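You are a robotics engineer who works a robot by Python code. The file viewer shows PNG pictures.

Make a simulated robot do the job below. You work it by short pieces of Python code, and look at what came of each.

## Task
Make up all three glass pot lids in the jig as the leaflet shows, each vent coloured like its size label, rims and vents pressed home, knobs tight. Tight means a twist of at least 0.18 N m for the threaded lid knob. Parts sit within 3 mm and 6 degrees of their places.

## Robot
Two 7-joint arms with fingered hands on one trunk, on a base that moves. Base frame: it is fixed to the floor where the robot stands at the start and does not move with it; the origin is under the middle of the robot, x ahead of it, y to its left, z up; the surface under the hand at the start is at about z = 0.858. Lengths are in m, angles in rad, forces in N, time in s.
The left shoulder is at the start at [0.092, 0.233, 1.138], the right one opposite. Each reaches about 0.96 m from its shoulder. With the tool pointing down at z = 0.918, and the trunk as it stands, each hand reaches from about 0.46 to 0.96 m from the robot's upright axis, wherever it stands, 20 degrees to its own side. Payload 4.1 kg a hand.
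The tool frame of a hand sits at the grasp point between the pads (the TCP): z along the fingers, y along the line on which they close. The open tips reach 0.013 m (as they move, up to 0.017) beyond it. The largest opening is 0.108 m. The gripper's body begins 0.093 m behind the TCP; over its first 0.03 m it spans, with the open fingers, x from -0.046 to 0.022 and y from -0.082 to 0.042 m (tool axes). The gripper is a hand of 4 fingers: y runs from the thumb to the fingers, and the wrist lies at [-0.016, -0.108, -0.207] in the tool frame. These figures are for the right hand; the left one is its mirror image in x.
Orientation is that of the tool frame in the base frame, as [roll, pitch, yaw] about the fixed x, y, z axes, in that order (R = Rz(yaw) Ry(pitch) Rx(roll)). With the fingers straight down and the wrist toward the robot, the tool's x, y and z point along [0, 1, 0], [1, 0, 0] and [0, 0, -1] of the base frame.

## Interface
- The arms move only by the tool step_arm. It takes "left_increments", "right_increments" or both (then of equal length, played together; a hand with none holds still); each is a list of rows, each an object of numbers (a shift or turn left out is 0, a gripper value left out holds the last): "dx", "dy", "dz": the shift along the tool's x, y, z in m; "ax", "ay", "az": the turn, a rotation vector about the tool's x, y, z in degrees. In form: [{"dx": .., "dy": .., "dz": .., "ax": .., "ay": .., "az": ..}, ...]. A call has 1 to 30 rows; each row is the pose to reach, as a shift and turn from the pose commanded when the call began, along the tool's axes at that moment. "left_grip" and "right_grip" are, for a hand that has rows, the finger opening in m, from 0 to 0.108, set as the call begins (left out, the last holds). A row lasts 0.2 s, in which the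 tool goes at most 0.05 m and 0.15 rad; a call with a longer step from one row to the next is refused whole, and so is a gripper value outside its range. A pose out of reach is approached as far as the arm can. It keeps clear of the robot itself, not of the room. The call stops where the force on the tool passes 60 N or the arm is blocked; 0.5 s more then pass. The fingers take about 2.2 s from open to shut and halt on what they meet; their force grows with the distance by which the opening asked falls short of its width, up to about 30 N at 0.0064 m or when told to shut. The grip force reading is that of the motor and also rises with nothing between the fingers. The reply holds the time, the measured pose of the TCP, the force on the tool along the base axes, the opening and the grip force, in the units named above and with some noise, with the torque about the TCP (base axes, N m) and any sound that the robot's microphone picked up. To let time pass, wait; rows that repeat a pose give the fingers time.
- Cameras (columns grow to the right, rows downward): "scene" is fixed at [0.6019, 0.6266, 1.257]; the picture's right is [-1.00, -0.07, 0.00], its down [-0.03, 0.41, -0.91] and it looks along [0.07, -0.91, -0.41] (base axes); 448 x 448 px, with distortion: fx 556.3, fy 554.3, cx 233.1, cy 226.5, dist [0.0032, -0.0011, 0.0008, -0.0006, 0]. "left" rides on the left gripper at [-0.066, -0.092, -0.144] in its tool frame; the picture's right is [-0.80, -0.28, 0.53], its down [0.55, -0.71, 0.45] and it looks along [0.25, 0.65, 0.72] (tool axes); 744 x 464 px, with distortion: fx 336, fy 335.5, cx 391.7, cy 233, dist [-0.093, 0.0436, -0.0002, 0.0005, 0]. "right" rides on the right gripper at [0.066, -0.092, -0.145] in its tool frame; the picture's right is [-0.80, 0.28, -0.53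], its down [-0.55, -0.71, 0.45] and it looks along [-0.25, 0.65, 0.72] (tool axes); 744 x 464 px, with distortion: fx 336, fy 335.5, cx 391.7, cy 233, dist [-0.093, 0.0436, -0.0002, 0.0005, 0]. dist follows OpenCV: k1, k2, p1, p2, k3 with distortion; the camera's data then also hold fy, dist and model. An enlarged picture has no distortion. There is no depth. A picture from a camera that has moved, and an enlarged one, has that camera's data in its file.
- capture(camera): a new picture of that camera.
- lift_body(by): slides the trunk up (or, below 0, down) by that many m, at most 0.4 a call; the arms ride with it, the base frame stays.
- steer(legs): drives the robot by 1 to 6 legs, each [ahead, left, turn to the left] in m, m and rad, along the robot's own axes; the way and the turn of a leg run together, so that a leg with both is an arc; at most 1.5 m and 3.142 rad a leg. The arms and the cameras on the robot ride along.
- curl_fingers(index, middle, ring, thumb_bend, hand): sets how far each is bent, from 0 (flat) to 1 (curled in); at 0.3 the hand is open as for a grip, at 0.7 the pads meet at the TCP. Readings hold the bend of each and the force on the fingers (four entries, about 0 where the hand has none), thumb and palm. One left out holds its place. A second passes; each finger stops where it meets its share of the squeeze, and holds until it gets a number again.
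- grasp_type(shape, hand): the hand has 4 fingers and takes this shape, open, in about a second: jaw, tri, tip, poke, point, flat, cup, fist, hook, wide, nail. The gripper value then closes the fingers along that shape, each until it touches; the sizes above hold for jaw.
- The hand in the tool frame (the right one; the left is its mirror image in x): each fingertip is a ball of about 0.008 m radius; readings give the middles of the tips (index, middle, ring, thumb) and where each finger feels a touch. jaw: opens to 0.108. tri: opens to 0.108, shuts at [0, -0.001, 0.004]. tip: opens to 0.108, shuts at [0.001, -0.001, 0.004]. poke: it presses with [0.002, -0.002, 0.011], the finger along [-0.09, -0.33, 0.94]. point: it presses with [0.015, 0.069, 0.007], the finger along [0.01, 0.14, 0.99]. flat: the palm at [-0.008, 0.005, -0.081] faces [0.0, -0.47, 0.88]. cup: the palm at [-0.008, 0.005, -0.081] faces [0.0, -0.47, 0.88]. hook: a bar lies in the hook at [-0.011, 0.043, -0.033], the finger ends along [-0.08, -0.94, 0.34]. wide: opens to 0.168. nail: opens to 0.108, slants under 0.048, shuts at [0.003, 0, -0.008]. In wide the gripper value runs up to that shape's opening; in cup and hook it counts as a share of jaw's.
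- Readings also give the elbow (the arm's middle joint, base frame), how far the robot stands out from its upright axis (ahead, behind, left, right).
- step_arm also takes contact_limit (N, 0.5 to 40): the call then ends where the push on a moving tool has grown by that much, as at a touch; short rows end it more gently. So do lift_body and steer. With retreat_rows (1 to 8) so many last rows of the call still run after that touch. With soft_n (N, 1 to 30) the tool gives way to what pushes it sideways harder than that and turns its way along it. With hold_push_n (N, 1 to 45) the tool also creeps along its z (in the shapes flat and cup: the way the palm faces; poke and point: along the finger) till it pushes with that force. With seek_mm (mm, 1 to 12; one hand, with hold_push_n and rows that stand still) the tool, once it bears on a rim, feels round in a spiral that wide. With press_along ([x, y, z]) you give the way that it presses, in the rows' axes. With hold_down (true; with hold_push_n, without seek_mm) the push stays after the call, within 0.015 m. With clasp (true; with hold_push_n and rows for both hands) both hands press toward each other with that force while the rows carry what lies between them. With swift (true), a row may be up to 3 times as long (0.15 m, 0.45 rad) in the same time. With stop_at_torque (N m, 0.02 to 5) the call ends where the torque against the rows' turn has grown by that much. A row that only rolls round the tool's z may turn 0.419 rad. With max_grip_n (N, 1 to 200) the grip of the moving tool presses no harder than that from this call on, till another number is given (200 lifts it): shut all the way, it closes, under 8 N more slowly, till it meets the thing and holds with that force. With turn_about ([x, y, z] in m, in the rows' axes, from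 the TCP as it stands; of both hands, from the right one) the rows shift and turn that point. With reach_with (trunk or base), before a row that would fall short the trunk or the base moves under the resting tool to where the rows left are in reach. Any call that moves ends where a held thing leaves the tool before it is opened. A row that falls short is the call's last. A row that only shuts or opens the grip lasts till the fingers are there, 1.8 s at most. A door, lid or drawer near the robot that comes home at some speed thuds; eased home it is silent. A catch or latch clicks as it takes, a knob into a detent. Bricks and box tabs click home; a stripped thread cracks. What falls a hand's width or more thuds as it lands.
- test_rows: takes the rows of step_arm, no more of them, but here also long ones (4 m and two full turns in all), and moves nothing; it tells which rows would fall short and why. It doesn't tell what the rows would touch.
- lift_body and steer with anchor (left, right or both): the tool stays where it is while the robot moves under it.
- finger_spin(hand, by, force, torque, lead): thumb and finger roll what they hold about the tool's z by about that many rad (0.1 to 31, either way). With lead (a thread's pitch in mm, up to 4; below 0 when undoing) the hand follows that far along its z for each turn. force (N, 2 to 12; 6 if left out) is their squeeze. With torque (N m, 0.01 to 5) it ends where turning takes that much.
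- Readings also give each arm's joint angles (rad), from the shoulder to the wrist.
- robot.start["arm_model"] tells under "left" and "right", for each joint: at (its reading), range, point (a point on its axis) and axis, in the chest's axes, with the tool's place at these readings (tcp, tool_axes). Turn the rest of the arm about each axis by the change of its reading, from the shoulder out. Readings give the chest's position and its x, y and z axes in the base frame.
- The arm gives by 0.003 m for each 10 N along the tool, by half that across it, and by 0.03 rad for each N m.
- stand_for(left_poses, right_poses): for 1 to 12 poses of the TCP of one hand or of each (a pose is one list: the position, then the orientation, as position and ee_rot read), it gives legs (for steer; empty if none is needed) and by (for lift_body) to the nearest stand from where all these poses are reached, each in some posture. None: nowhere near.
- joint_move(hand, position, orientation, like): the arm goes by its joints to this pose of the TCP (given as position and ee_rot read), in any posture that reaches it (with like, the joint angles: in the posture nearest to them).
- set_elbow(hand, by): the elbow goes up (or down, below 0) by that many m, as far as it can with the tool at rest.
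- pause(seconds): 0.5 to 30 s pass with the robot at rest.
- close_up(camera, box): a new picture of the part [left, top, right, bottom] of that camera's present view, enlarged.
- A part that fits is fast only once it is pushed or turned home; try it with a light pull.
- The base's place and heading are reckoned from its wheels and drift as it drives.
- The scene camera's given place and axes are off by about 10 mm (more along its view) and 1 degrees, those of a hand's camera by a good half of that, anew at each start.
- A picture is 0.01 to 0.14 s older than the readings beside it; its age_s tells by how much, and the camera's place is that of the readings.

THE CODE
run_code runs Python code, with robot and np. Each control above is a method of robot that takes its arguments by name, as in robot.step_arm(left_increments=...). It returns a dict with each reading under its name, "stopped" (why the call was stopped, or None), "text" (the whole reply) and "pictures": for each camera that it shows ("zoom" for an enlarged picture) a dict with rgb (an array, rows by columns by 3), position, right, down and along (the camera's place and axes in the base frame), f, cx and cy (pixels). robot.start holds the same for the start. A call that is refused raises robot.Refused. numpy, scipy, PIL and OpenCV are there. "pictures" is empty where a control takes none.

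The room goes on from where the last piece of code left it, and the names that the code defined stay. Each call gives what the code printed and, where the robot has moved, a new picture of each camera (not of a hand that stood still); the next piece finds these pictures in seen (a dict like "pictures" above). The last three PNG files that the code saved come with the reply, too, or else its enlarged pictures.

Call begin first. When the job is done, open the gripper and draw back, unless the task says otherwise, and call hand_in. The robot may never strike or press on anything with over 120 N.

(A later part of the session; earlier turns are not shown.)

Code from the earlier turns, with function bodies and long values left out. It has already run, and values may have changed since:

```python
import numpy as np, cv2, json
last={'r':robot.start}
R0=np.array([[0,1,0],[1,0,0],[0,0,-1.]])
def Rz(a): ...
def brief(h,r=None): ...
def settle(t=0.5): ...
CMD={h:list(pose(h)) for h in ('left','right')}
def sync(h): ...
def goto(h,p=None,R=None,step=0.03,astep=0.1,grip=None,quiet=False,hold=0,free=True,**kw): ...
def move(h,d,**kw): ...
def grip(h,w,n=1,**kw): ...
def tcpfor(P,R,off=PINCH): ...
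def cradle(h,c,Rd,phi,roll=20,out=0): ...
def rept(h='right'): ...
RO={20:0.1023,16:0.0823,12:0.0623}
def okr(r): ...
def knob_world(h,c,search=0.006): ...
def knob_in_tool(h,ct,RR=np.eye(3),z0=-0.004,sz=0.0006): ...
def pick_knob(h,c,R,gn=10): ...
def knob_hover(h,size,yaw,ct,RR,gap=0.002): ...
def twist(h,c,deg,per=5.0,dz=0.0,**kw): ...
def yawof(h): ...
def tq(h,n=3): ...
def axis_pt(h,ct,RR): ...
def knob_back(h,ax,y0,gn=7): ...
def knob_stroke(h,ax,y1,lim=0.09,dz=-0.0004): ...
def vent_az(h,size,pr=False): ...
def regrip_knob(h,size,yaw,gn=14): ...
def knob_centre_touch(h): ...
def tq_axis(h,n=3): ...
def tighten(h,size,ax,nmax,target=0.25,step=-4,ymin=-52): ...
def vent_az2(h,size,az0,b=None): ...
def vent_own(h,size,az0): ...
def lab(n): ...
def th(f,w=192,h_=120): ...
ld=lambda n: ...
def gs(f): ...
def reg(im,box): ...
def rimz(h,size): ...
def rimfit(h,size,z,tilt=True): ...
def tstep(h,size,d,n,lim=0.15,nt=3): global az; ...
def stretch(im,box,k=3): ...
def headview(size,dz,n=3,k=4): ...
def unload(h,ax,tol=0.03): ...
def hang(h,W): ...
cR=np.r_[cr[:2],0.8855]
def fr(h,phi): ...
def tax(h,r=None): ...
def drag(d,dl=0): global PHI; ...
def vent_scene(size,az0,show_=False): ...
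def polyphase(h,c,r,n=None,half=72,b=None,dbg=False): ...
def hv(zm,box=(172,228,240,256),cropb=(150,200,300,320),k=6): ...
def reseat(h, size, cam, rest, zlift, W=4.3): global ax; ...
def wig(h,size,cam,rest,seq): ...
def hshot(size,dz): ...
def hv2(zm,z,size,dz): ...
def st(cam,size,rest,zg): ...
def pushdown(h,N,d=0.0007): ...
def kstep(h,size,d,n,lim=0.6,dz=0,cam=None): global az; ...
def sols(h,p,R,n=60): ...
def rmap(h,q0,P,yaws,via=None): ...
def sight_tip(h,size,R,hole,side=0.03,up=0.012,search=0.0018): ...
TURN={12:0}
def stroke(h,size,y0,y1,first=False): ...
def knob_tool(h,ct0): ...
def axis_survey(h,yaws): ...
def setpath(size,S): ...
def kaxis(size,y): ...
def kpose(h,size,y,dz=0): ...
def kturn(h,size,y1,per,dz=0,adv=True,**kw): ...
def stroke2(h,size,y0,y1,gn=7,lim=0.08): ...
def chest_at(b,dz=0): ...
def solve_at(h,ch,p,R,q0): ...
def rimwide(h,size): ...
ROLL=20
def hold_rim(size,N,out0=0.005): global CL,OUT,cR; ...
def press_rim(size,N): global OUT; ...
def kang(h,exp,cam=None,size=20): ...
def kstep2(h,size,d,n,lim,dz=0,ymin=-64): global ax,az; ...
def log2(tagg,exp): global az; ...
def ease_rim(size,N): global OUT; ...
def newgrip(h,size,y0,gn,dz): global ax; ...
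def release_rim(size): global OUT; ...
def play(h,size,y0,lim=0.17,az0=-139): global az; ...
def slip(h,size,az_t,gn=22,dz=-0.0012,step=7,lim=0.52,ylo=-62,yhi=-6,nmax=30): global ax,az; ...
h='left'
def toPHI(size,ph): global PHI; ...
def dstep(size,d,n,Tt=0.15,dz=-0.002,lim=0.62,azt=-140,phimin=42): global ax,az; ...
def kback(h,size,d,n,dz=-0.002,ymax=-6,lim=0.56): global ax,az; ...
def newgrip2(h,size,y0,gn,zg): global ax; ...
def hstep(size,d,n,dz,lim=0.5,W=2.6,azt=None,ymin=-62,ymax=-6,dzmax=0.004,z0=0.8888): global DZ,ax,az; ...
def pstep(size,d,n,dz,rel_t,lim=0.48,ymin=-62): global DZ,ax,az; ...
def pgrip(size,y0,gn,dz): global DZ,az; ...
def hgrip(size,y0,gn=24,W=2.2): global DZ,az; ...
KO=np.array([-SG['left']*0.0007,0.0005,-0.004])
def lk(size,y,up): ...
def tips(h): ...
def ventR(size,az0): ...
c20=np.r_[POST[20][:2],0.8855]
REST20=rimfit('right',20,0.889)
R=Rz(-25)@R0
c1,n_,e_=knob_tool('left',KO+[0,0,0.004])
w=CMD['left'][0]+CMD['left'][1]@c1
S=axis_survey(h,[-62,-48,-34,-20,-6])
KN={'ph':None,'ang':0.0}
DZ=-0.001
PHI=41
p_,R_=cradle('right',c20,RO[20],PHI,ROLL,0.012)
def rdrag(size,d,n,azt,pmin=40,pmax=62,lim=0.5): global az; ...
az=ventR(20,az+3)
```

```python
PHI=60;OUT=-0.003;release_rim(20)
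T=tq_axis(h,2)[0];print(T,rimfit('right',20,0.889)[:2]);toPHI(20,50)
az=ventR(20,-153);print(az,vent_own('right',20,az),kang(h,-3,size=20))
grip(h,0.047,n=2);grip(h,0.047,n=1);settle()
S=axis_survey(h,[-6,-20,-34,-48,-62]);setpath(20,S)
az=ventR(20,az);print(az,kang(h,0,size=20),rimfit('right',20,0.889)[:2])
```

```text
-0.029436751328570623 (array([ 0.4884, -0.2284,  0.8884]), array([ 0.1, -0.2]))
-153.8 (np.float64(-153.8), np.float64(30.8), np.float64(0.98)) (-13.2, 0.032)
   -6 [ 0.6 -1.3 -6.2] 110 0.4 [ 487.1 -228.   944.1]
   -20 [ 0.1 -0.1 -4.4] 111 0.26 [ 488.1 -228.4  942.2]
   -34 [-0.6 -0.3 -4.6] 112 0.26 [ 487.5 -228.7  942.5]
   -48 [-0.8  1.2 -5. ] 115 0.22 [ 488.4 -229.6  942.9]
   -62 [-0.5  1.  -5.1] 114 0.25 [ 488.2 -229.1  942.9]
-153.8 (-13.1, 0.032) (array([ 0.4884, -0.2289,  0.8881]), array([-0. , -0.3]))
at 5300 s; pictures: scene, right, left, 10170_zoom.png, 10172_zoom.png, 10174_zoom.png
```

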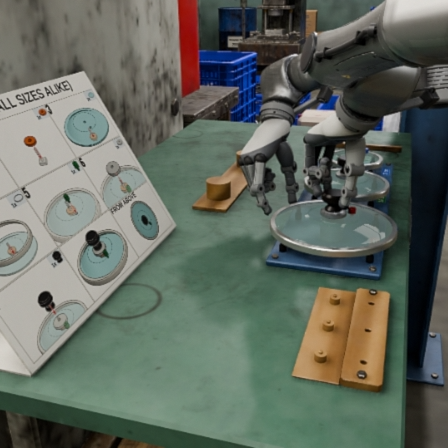

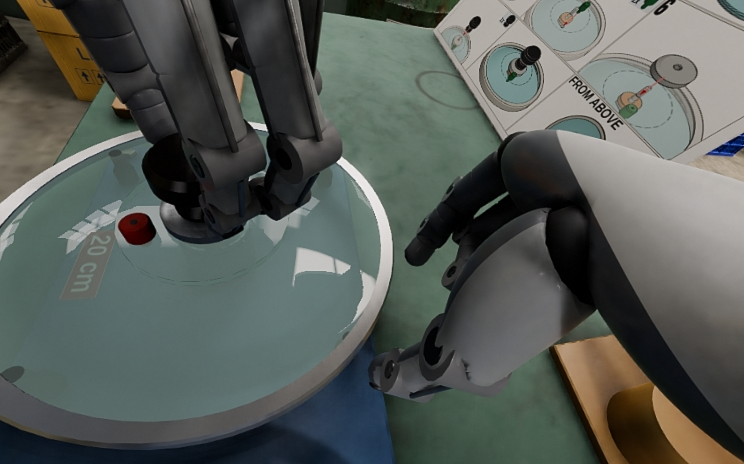

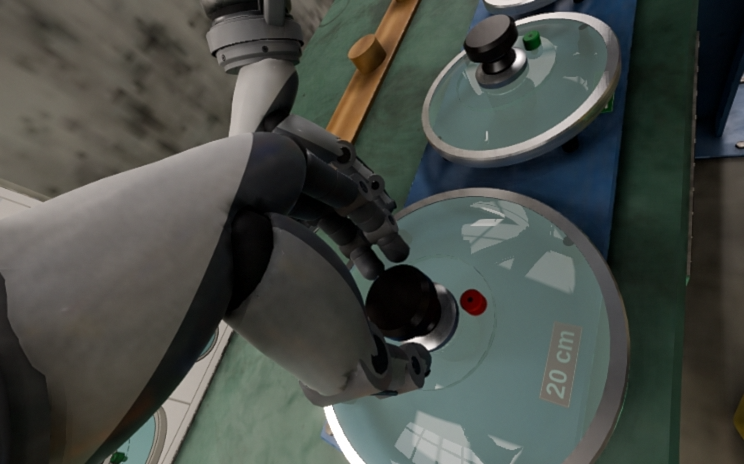

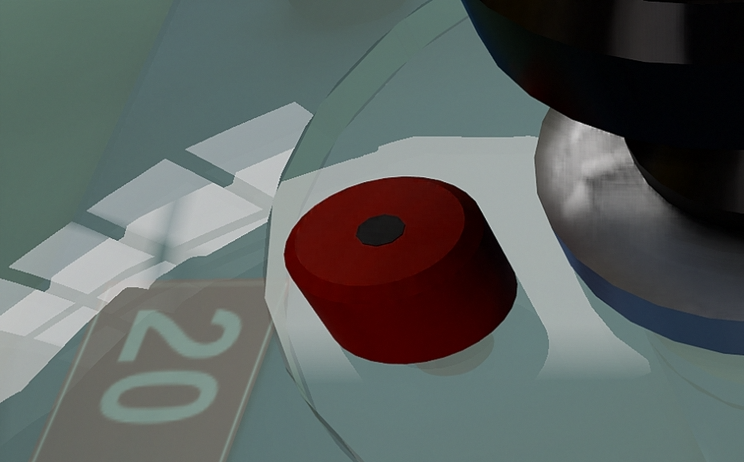

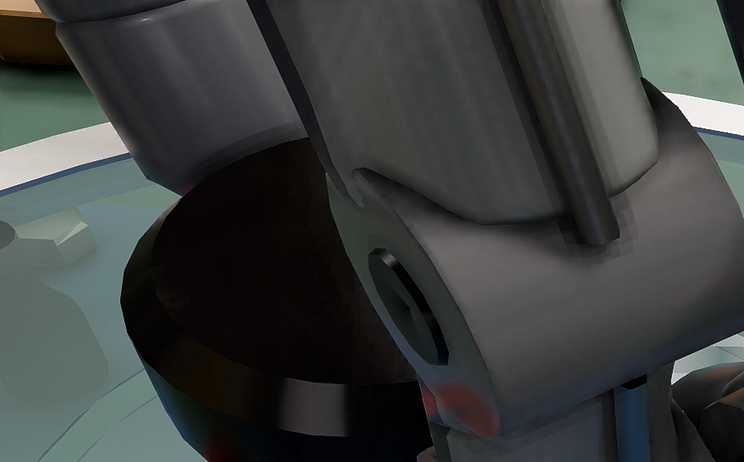

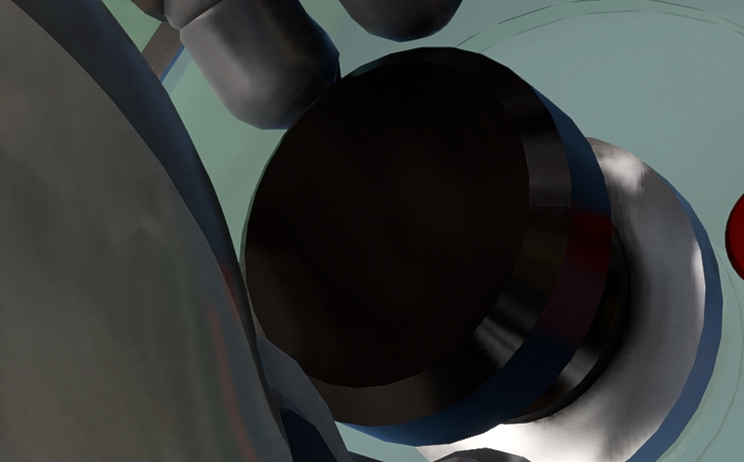

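```python
toPHI(20,54);DZ=0
pgrip(20,-62,27,-0.002)
OUT=0.002;press_rim(20,9)
az=ventR(20,az);print(az,kang(h,0,size=20))
print(kback(h,20,4,2,ymax=-5),kback(h,20,6,8,ymax=-5))
```

```text
open F [-0.05, -0.18, 0.21] z err -0.8
  grip [1.58, 0.57, 0.05] 26.8 (-13.9, 0.029) [[-0.0093, 0.017, 0.004], [0.006, 0.0159, 0.0037], None, [0.0009, -0.0213, 0.0033]] [[-0.0102, 0.0223, 0.0036], [0.0094, 0.0204, 0.003], [0.0272, -0.0039, -0.0708], [0.0017, -0.0259, 0.0026]] [12.8, 13.5, 0.1, 0.0, 24.7, 0.0]
  start -153.7 -13.3 rel 140.4 (np.float64(-0.09958351115749148), array([ 1.51, -0.28,  2.39]))
  out -6.4 [ 0.1 -9.6  1.9] [6.8, 0.0, 0.0, 0.0, 2.3, 0.0] (array([ 0.4869, -0.2271,  0.8881]), array([-0.1, -0.3]))
-153.6 (-12.8, 0.029)
-58 T -0.19 TR 0.04 sum -0.15 [3.7 1.3 1.3] knob (-11.9, 0.031) vent -153.2
-54 T -0.41 TR 0.24 sum -0.17 [5.7 2.2 3.4] knob (-10.9, 0.033) vent -152.3
-48 T -0.56 TR 0.31 sum -0.26 [7.1 5.  4.3] knob (-8.1, 0.03) vent -151.7
True False
at 5328 s; pictures: scene, right, left, 10231_zoom.png, 10236_zoom.png, 10238_zoom.png
```

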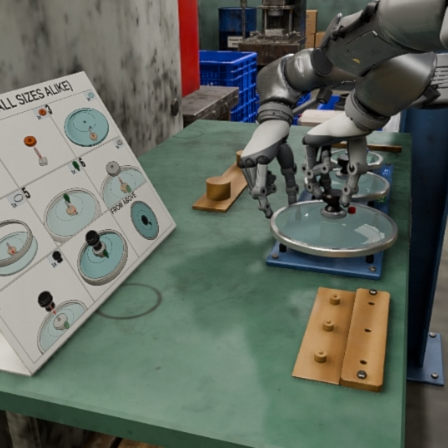

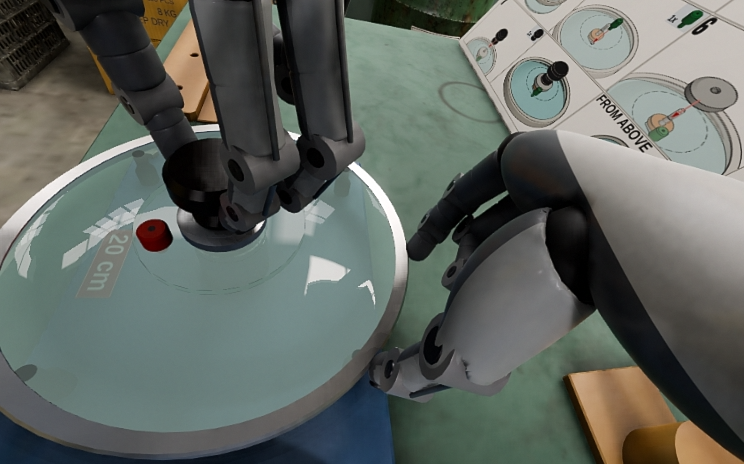

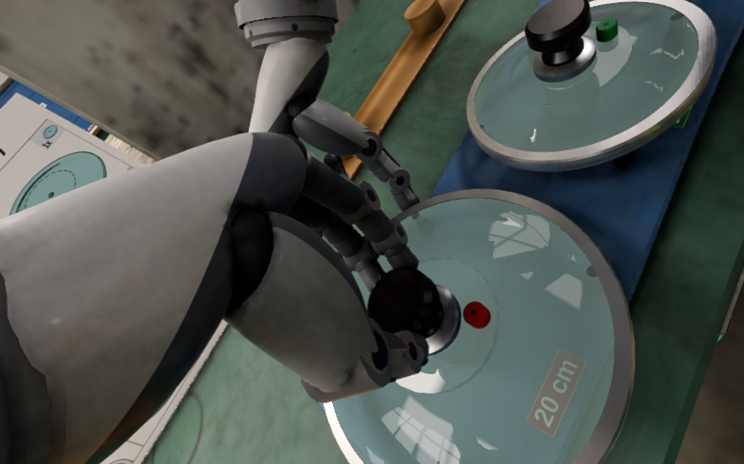

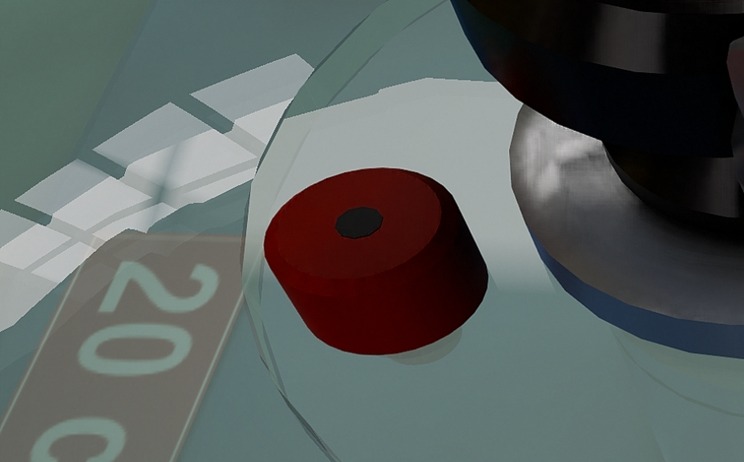

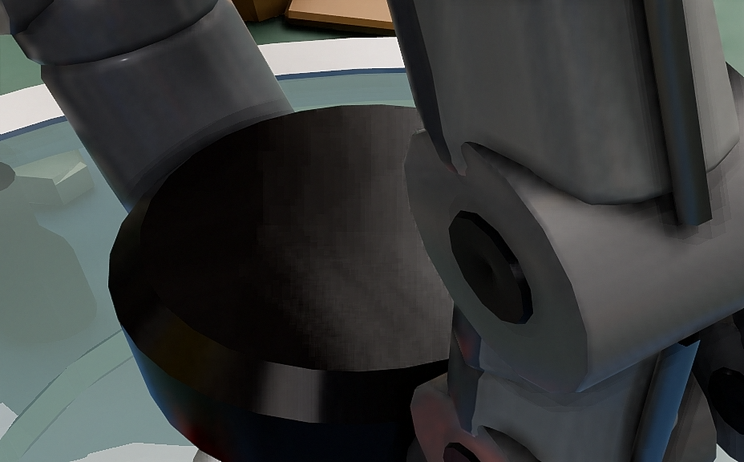

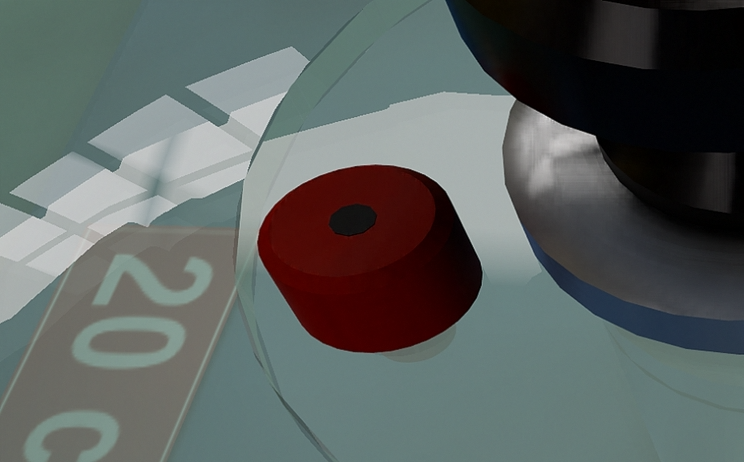

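```python
okr(kturn(h,20,yawof(h)-7,1.5,dz=-0.002,adv=False));print(tq_axis(h,1)[:2])
grip(h,0.047,n=2);grip(h,0.047,n=1);settle()
release_rim(20);toPHI(20,50)
S=axis_survey(h,[-62,-48,-34,-20,-6]);setpath(20,S)
DZ=0;pgrip(20,-10,27,0.0008)
print(hstep(20,-3,9,0.0008,lim=0.42,W=3.3,azt=-166,dzmax=0.003,z0=0.8881))
```

```text
(np.float64(0.01931967037703715), array([4.77, 2.34, 3.43]))
  ! ['stopped in row 3 (right hand): the held thing left the tool; the commanded pose is now the measured one']
   -62 [-0.2 -0.7 -4.9] 112 0.25 [ 486.8 -228.6  941.8]
   -48 [ 0.4 -1.2 -5.3] 109 0.44 [ 486.8 -228.1  942.2]
   -34 [ 1.  -1.5 -5.1] 113 0.34 [ 486.8 -227.8  942.1]
   -20 [ 1.5 -1.  -5.1] 107 0.44 [ 487.1 -227.9  942.1]
   -6 [ 1.5 -0.6 -5.3] 106 0.58 [ 487.2 -228.3  942.3]
  open F [-0.29, 0.09, 0.29] z err -0.6
  grip [-0.2, -0.15, -0.17] 18.9 (-9.9, 0.037) [[-0.007, 0.0164, 0.0044], [0.0074, 0.0166, 0.0041], None, [0.0017, -0.0202, 0.0032]] [[-0.0084, 0.021, 0.0038], [0.0086, 0.0213, 0.0041], [0.0276, -0.0038, -0.0716], [0.0015, -0.0264, 0.0034]] [8.6, 9.9, 0.0, 0.0, 17.5, 0.0]
  start -153.0 -10.2 rel 142.8 (np.float64(0.019726922104929535), array([-0.34, -0.39, -1.85]))
-13 dz 0.8 T 0.02 [ 0.6 -0.1 -1.8] gf 26.3 knob (-13.6, 0.03) vent -155.0 rim [ 488.  -228.4  890.3] [ 0.  -0.6]
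-16 dz 0.4 T 0.097 [ 1.4 -0.6 -2.8] gf 26.8 knob (-15.3, 0.033) vent -157.8 rim [ 488.  -228.3  890.1] [-0.  -0.3]
-19 dz 0.4 T 0.142 [ 1.3 -1.2 -3. ] gf 26.6 knob (-17.5, 0.037) vent -160.1 rim [ 488.  -228.2  890.5] [-0.1 -0.1]
-22 dz 0.0 T 0.269 [ 1.2  0.5 -0.6] gf 27.4 knob (-20.8, 0.03) vent -161.8 rim [ 488.  -228.3  890.2] [-0.1 -0.8]
-25 dz -0.4 T 0.3 [4.2 3.2 0.1] gf 27.5 knob (-17.9, 0.032) vent -158.7 rim [ 488.2 -228.1  890.7] [-0.3 -0.7]
-28 dz -0.8 T 0.237 [ 3.7  4.3 -0.2] gf 27.2 knob (-17.7, 0.029) vent -158.3 rim [ 488.3 -228.2  890.6] [-0.  -0.9]
-31 dz -1.2 T 0.431 [5.  4.3 0.1] gf 27.4 knob (-20.5, 0.035) vent -158.6 rim [ 488.2 -228.1  890.6] [ 0.  -0.9]
lim
at 5373 s; pictures: scene, right, left, 10352_zoom.png, 10354_zoom.png, 10356_zoom.png
```

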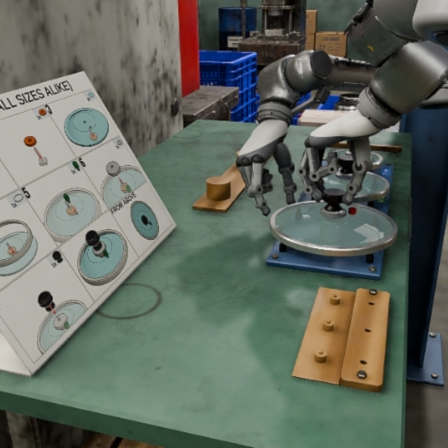

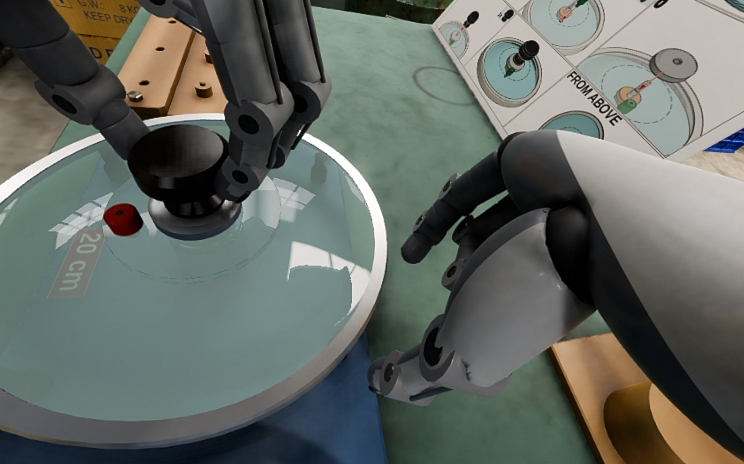

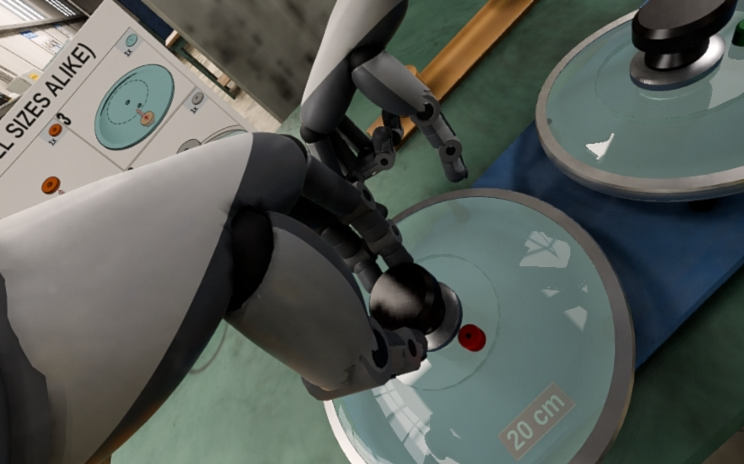

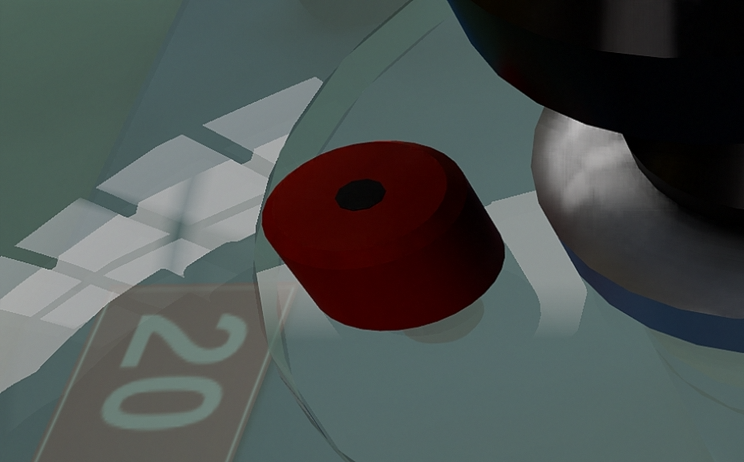

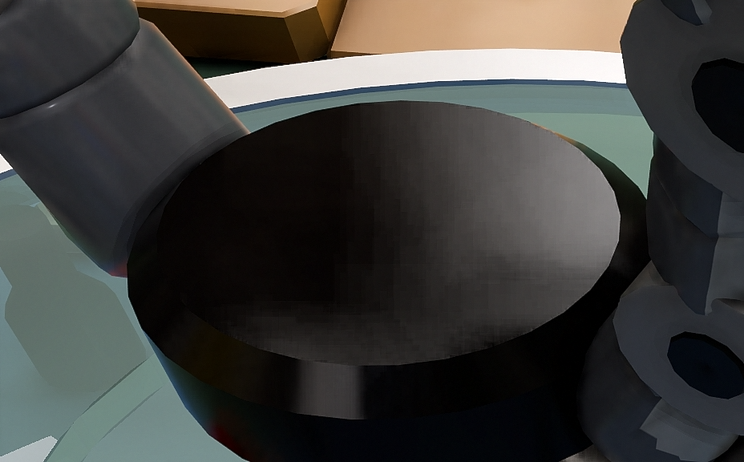

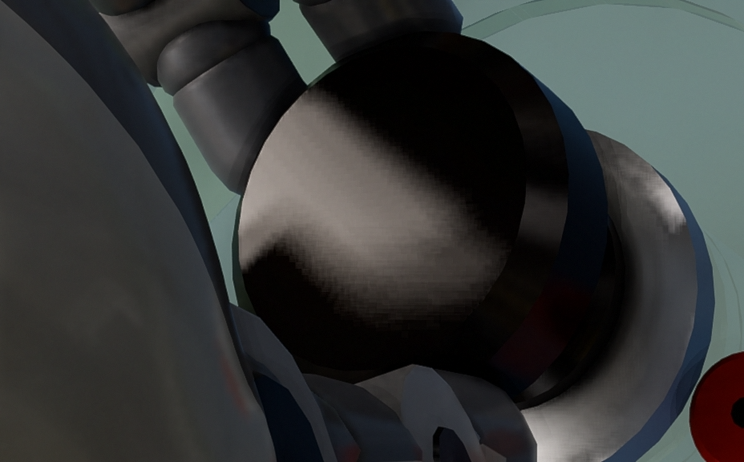

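```python
okr(goto('right',*cradle('right',cR,RO[20],PHI,ROLL,0.018),step=0.004,quiet=True,free=False));okr(move('right',[0,0,0.035],step=0.008,quiet=True,free=False))
pgrip(20,-62,27,0.0005)
print(hstep(20,4,14,0.0005,lim=0.52,W=3.3,dzmax=0.002,z0=0.8881,ymax=-5))
```

```text
  open F [0.01, 0.18, 0.11] z err 0.8
  grip [2.24, 0.33, -0.12] 26.7 (-17.0, 0.03) [[-0.0086, 0.0187, 0.0039], [0.008, 0.0176, 0.0041], None, [-0.0004, -0.019, 0.003]] [[-0.0095, 0.0229, 0.0045], [0.0083, 0.0237, 0.0041], [0.0275, -0.0042, -0.071], [0.0012, -0.0239, 0.0029]] [12.9, 12.6, 0.0, 0.0, 24.3, 0.1]
  start -158.8 -16.7 rel 142.1 (np.float64(0.0024860080645249605), array([ 0.96,  1.72, -3.64]))
-58 dz 0.5 T -0.022 [-0.4  1.9 -3.2] gf 26.8 knob (-12.4, 0.038) vent -155.1 rim [ 488.6 -229.   889. ] [-0.2 -0.5]
-54 dz 0.5 T -0.098 [ 1.   2.8 -3.2] gf 26.8 knob (-9.5, 0.032) vent -151.4 rim [ 488.3 -228.7  889.4] [-0.2 -0.8]
-50 dz 0.5 T -0.129 [ 1.9 -0.2 -3. ] gf 26.5 knob (-6.2, 0.034) vent -148.7 rim [ 488.4 -228.7  889.1] [-0.3 -0.4]
-46 dz 0.9 T -0.251 [ 2.   2.6 -2.7] gf 27.1 knob (-2.9, 0.034) vent -146.0 rim [ 488.4 -228.7  889.1] [-0.2 -0.5]
-42 dz 1.3 T -0.266 [ 2.1  2.2 -4. ] gf 27.4 knob (0.6, 0.033) vent -143.0 rim [ 488.3 -228.7  889.5] [-0.2 -0.7]
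-38 dz 1.3 T -0.285 [ 3.4  0.7 -4.6] gf 26.8 knob (4.3, 0.029) vent -140.7 rim [ 488.2 -228.7  889.8] [-0.6 -0.7]
-34 dz 1.3 T -0.278 [ 2.2  0.  -5.3] gf 26.8 knob (7.9, 0.031) vent -137.3 rim [ 488.3 -228.7  890.2] [-0.6 -1. ]
-30 dz 0.9 T -0.317 [ 1.9  0.3 -2.5] gf 26.9 knob (11.2, 0.03) vent -138.1 rim [ 488.5 -228.6  890.2] [-0.4 -1. ]
-26 dz 0.5 T -0.12 [-0.9  2.2 -3.1] gf 27.1 knob (14.7, 0.027) vent -135.7 rim [ 488.5 -228.7  889.9] [-0.1 -1.2]
-22 dz 0.5 T -0.502 [ 1.1  3.9 -2.5] gf 27.1 knob (16.6, 0.031) vent -135.8 rim [ 488.4 -228.7  889.9] [-0.2 -1.2]
-18 dz 0.5 T -0.135 [ 0.6  2.1 -3. ] gf 26.7 knob (13.5, 0.03) vent -133.2 rim [ 488.3 -228.7  889.8] [-0.3 -1.2]
-14 dz 0.5 T -0.185 [-0.3  2.8 -2.3] gf 27.0 knob (16.2, 0.031) vent -130.4 rim [ 488.5 -228.9  889.8] [-0.1 -1.1]
-10 dz 0.5 T -0.208 [ 2.   2.5 -2.4] gf 27.4 knob (19.6, 0.031) vent -127.4 rim [ 488.3 -228.8  889.6] [-0.2 -1. ]
-6 dz 0.5 T -0.241 [-0.9  2.8 -2.6] gf 27.0 knob (24.2, 0.031) vent -125.0 rim [ 488.5 -228.9  889.4] [-0.2 -0.8]
n
at 5428 s; pictures: scene, right, left, 10502_zoom.png, 10509_zoom.png, 10511_zoom.png
```

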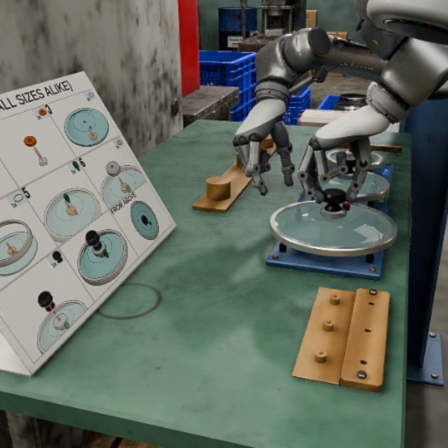

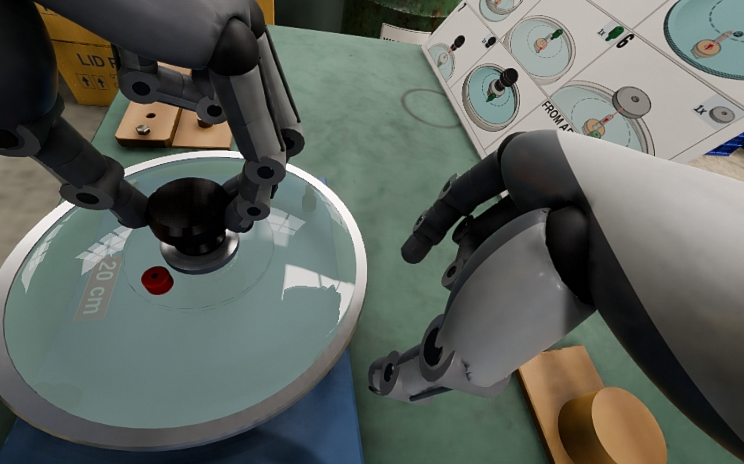

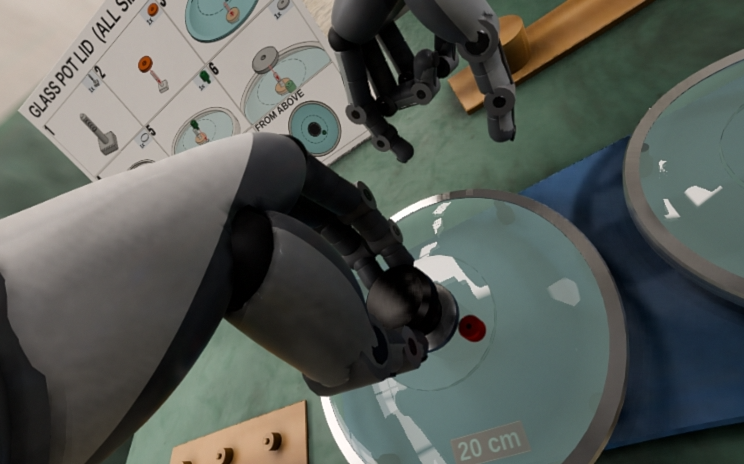

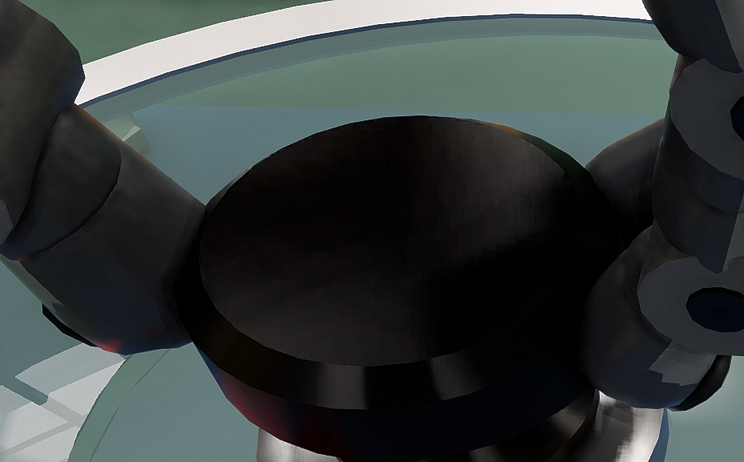

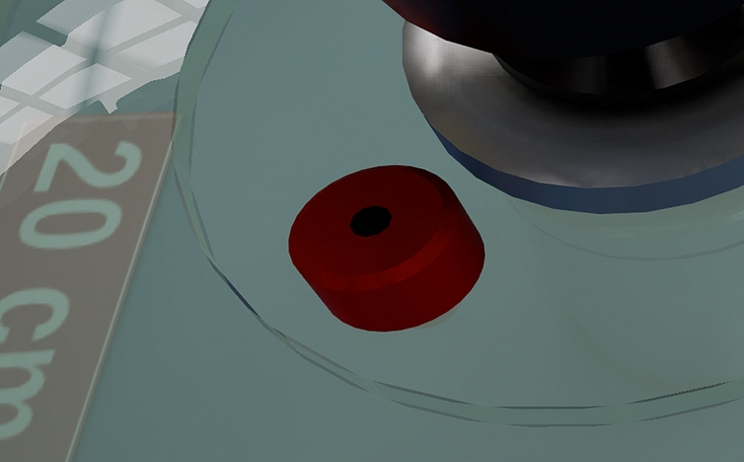

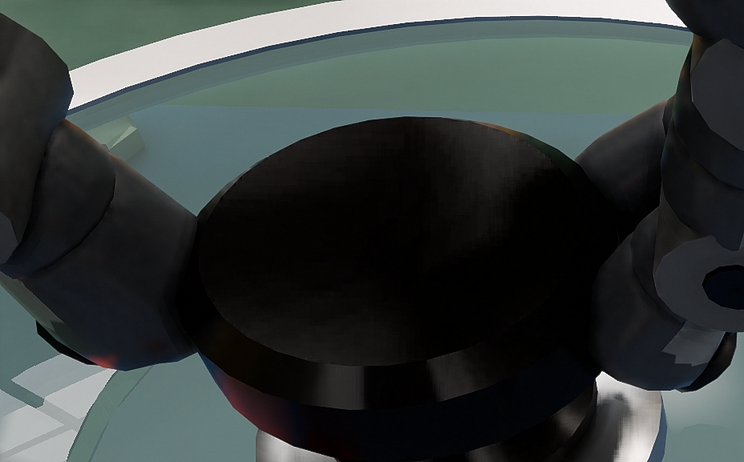

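```python
KN['ang']+=11.25
pgrip(20,-62,25,0.0008)
print(hstep(20,5,11,0.0008,lim=0.5,W=3.5,dzmax=0.002,z0=0.8881,ymax=-5,azt=-92))
```

```text
open F [-0.23, -0.28, -0.33] z err -0.1
  grip [-0.52, -0.83, 0.06] 24.8 (33.4, 0.03) [[-0.0072, 0.0178, 0.0034], [0.0093, 0.0182, 0.0034], None, [0.0018, -0.0188, 0.0035]] [[-0.0096, 0.0227, 0.0039], [0.0107, 0.0248, 0.004], [0.027, -0.0034, -0.0709], [0.0023, -0.0244, 0.0035]] [10.9, 11.3, 0.0, 0.0, 21.7, 0.0]
  start -127.0 31.0 rel 158.0 (np.float64(-0.007721590881828214), array([-2.02, -1.62, -2.55]))
-57 dz 0.8 T -0.048 [-2.8 -2.  -4.3] gf 25.5 knob (35.5, 0.035) vent -124.4 rim [ 488.6 -228.7  889.4] [ 0.  -0.1]
-52 dz 0.8 T -0.119 [-0.  -0.6 -2.9] gf 25.4 knob (39.5, 0.031) vent -121.8 rim [ 488.5 -228.8  888.8] [-0.2 -0.4]
-47 dz 1.2 T -0.178 [ 1.2 -1.4 -5.2] gf 24.6 knob (43.7, 0.034) vent -118.2 rim [ 488.6 -228.9  889.5] [-0.3 -0.3]
-42 dz 1.2 T -0.188 [ 1.  -1.1 -2.9] gf 25.4 knob (48.0, 0.033) vent -115.5 rim [ 488.6 -228.9  889.2] [-0.4 -0.3]
-37 dz 1.6 T -0.189 [-0.7 -0.5 -5.4] gf 25.3 knob (52.5, 0.037) vent -112.6 rim [ 488.6 -228.8  889.5] [-0.2  0.2]
-32 dz 1.6 T -0.164 [-0.6 -0.4 -3.4] gf 24.4 knob (57.1, 0.032) vent -109.4 rim [ 488.8 -228.9  889.6] [-0.1  0.2]
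-27 dz 1.6 T -0.205 [ 0.  -0.4 -5.5] gf 25.1 knob (62.0, 0.032) vent -105.8 rim [ 488.6 -228.9  890. ] [-0.2 -0.3]
-22 dz 1.6 T -0.169 [-0.7 -0.6 -3.3] gf 25.4 knob (66.7, 0.031) vent -102.8 rim [ 488.8 -228.9  889.7] [0.  0.1]
-17 dz 1.6 T -0.165 [-1.6  0.1 -5.3] gf 24.9 knob (71.2, 0.033) vent -98.9 rim [ 488.7 -229.1  889.6] [ 0.  -0.8]
-12 dz 1.6 T -0.124 [-0.7  1.3 -3.3] gf 24.9 knob (76.5, 0.033) vent -96.6 rim [ 488.8 -229.2  889.6] [-0.  -0.7]
-7 dz 1.6 T -0.171 [-0.9 -0.1 -5.2] gf 24.8 knob (81.3, 0.033) vent -94.3 rim [ 488.8 -229.   889.9] [-0.1 -0.3]
n
at 5471 s; pictures: scene, 10628_zoom.png, 10635_zoom.png, 10637_zoom.png
```

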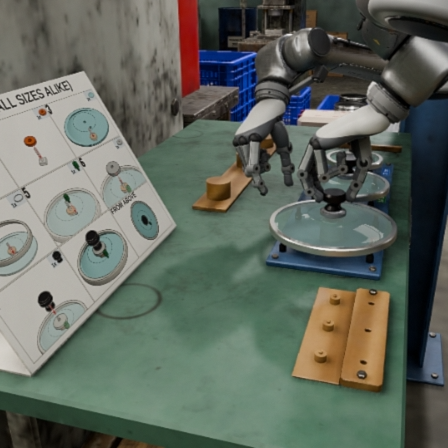

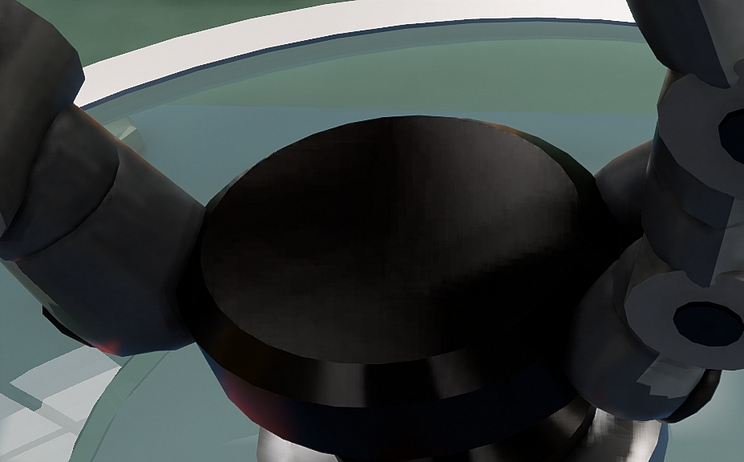

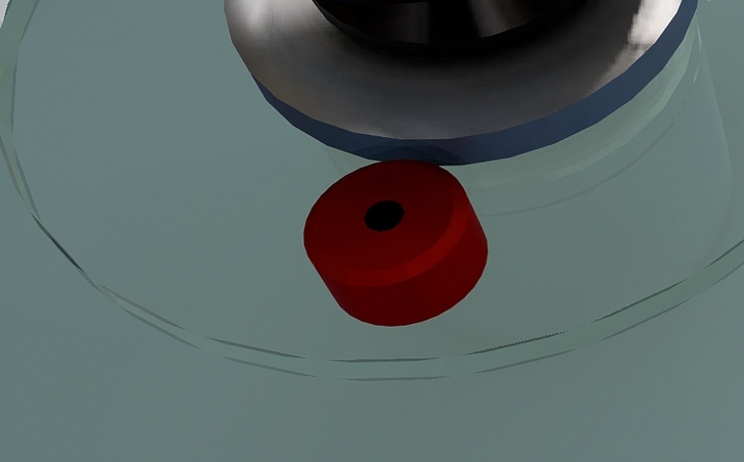

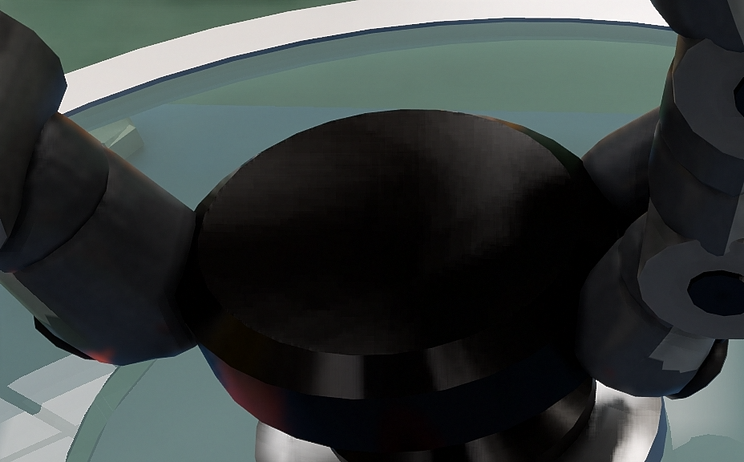

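```python
pgrip(20,-7,25,-0.002)
PHI=54;p_,R_=cradle('right',c20,RO[20],PHI,ROLL,0.012)
okr(goto('right',p_+[0,0,0.035],R_,step=0.008,quiet=True))
hold_rim(20,6.5)
az=ventR(20,az)
r_=pstep(20,-6,9,-0.002,100,lim=0.46);print(r_)
if r_ in ('n','yaw'):
    pgrip(20,-7,27,-0.002);print(pstep(20,-5,11,-0.002,100,lim=0.46))
```

```text
open F [-0.11, 0.21, -0.25] z err 1.1
  grip [-0.48, 2.29, 0.64] 24.9 (81.1, 0.033) [[-0.0068, 0.0176, 0.0047], [0.0071, 0.018, 0.0039], None, [0.002, -0.0201, 0.003]] [[-0.0102, 0.0216, 0.0041], [0.0087, 0.0226, 0.0044], [0.0271, -0.0042, -0.0706], [0.0028, -0.0251, 0.0028]] [11.2, 12.0, 0.0, 0.0, 23.3, 0.0]
  start -94.4 80.8 rel 175.2 (np.float64(0.038429475878761894), array([0.7 , 3.37, 2.67]))
  rim [ 0.4885 -0.2286  0.8885] [-0.1 -0.2]
  out -5.8 [ 0.4 -6.8  0.6] [5.2, 0.0, 0.1, 0.0, 1.5, 0.0] (array([ 0.4866, -0.2278,  0.8889]), array([ 0. , -0.1]))
-13 dz -2.0 T 0.312 [-0.   1.8  3.2] gf 24.6 knob (76.8, 0.031) vent -94.8 rel 171.6
-19 dz -2.0 T 0.333 [-0.1  3.   3.2] gf 25.6 knob (71.1, 0.031) vent -95.0 rel 166.1
  ! ['stopped in row 3 (right hand): the held thing left the tool; the commanded pose is now the measured one']
Traceback (most recent call last):
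  File "code363", line 6, in <module>
    r_=pstep(20,-6,9,-0.002,100,lim=0.46);print(r_)
  File "code328", line 8, in pstep
    okr(kturn(h,size,yawof(h)+d,1.5,dz=DZ));ax=kaxis(size,yawof(h))
    ~~~^^^^^^^^^^^^^^^^^^^^^^^^^^^^^^^^^^^^
  File "code132", line 6, in okr
    def okr(r): assert not r['stopped'] and 'out of reach' not in r['text'],r['text'][:300]
                       ^^^^^^^^^^^^^^^^^^^^^^^^^^^^^^^^^^^^^^^^^^^^^^^^^^^^
AssertionError: time_s: 5507.2
left_position: [0.4871, -0.2274, 0.9375]
left_ee_rot: [3.136, -0.003, 1.242]
left_ft_force: [1.1, -0.3, 0.1]
left_wrist_torque: [-0.01, -0.06, 0.05]
left_gripper_width: 0.0285
left_gripper_force: 25.2
left_shape: tri
left_bend: [0.59, 0.59, 1.0, 0.57]
left_finger forces: [14.8, 14.8,
at 5507 s; pictures: scene, right, left, 10696_zoom.png, 10701_zoom.png, 10703_zoom.png
```

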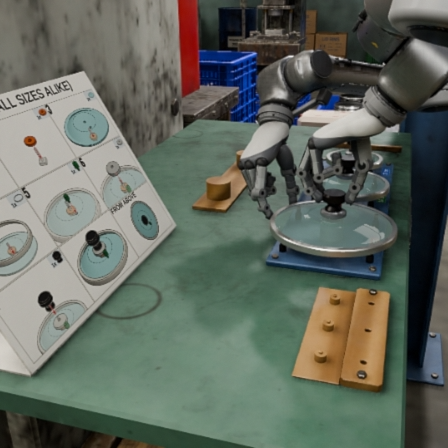

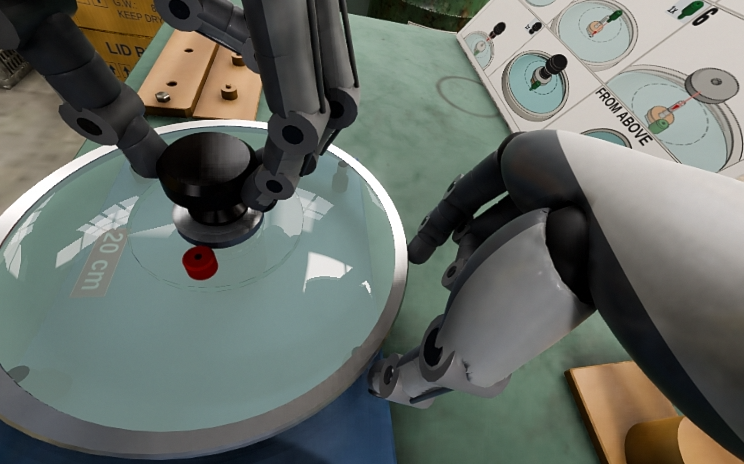

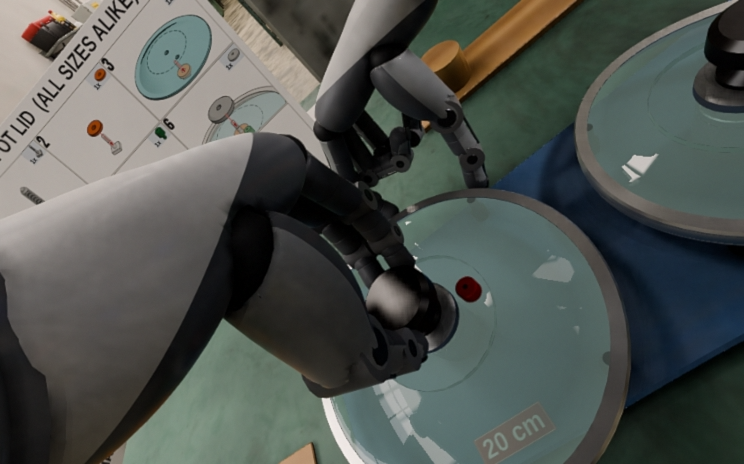

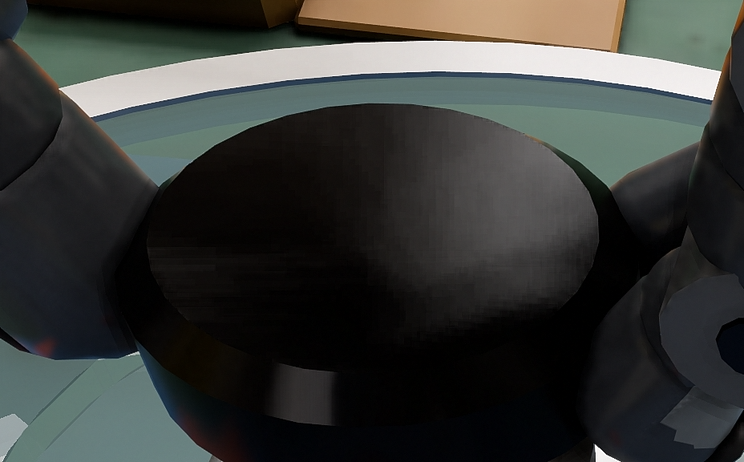

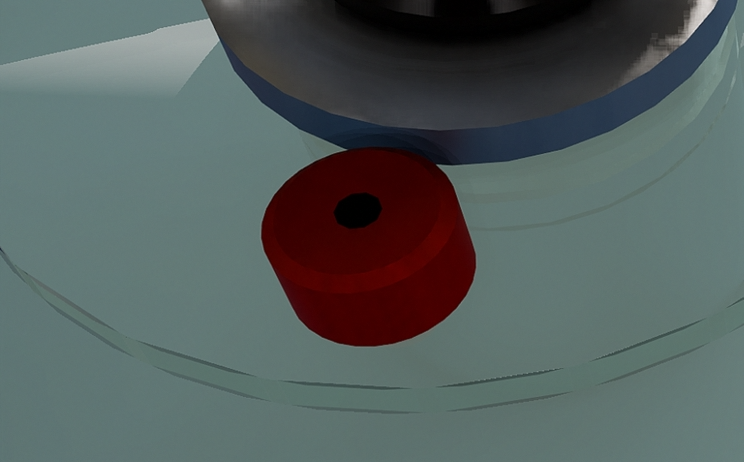

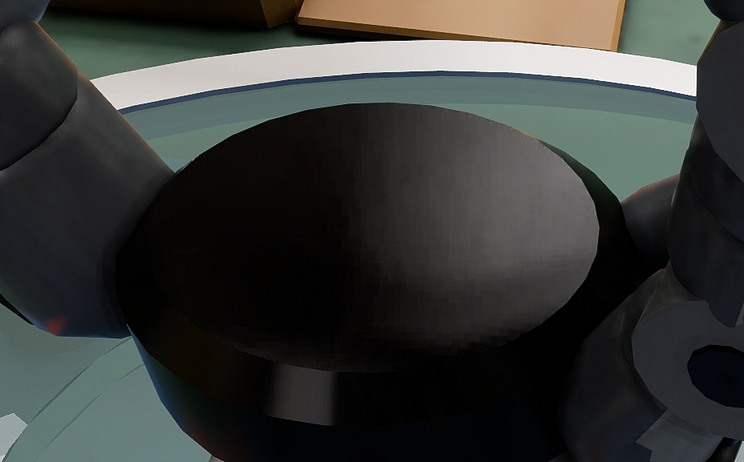

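```python
settle();sync('right');sync('left');print(fr('right',PHI),last['r']['right_finger forces'],yawof(h),tq_axis(h,1)[:2])
OUT=0.002
okr(goto('right',*cradle('right',cR,RO[20],PHI,ROLL,0.004),step=0.001,quiet=True,free=False)) if False else None
for k in range(2):
    r=goto('right',*cradle('right',cR,RO[20],PHI,ROLL,0.004),step=0.001,quiet=True,free=False)
    if not r['stopped']: break
grip(h,0.047,n=2);grip(h,0.047,n=1);settle();sync('left');ax=kaxis(20,yawof(h))
S=axis_survey(h,[-62,-44,-25,-6]);setpath(20,S)
cr=rimfit('right',20,0.889)[0];cR=np.r_[cr[:2],cr[2]-0.0035];print(cR)
az=ventR(20,az);print(az,kang(h,-2,size=20))
DZ=0;pgrip(20,-7,27,-0.002)
OUT=0.002;press_rim(20,10)
print(pstep(20,-6,9,-0.002,100,lim=0.48))
```

```text
[-0.7 -2.7  0.7] [2.6, 0.1, 0.1, 0.1, 0.0, 0.0] -18.954285967041212 (np.float64(0.057725149217207616), array([ 1.87, -0.99,  0.95]))
   -62 [-1.3  1.2 -5.3] 117 0.29 [ 487.1 -229.   942.7]
   -44 [-0.3  0.3 -4.8] 110 0.41 [ 487.4 -227.5  942.2]
   -25 [ 0.   0.8 -5. ] 114 0.25 [ 487.9 -227.3  942.5]
   -6 [-0.5  0.7 -5.4] 113 0.44 [ 487.5 -227.6  942.8]
[ 0.4884 -0.2288  0.8851]
-95.9 (68.3, 0.032)
  open F [-0.05, 0.07, 0.14] z err -0.4
  grip [-0.22, 2.4, 0.02] 26.8 (69.0, 0.033) [[-0.008, 0.0179, 0.0041], [0.0078, 0.0168, 0.0042], None, [0.0003, -0.02, 0.0029]] [[-0.0093, 0.0221, 0.0036], [0.0095, 0.0202, 0.004], [0.0284, -0.0043, -0.0712], [0.0018, -0.025, 0.0031]] [11.8, 13.3, 0.0, 0.0, 24.6, 0.0]
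  start -95.3 68.8 rel 164.1 (np.float64(0.03982936285464202), array([1.35, 0.54, 2.79]))
  out -7.6 [  0.3 -13.1   0.6] [8.1, 0.0, 0.0, 0.0, 4.6, 0.0] (array([ 0.4869, -0.2276,  0.888 ]), array([-0. , -0.2]))
-13 dz -2.0 T 0.334 [-0.1  2.6  3.4] gf 26.5 knob (66.8, 0.03) vent -95.6 rel 162.4
-19 dz -2.0 T 0.479 [0.1 3.5 3.1] gf 26.7 knob (62.1, 0.035) vent -96.4 rel 158.5
-25 dz -2.0 T 0.479 [3.2 2.9 3.4] gf 26.6 knob (57.0, 0.033) vent -100.0 rel 157.0
-31 dz -2.0 T 0.49 [3.6 2.9 1.3] gf 27.3 knob (51.1, 0.033) vent -100.4 rel 151.5
lim
at 5549 s; pictures: scene, right, left, 10795_zoom.png, 10800_zoom.png, 10802_zoom.png
```

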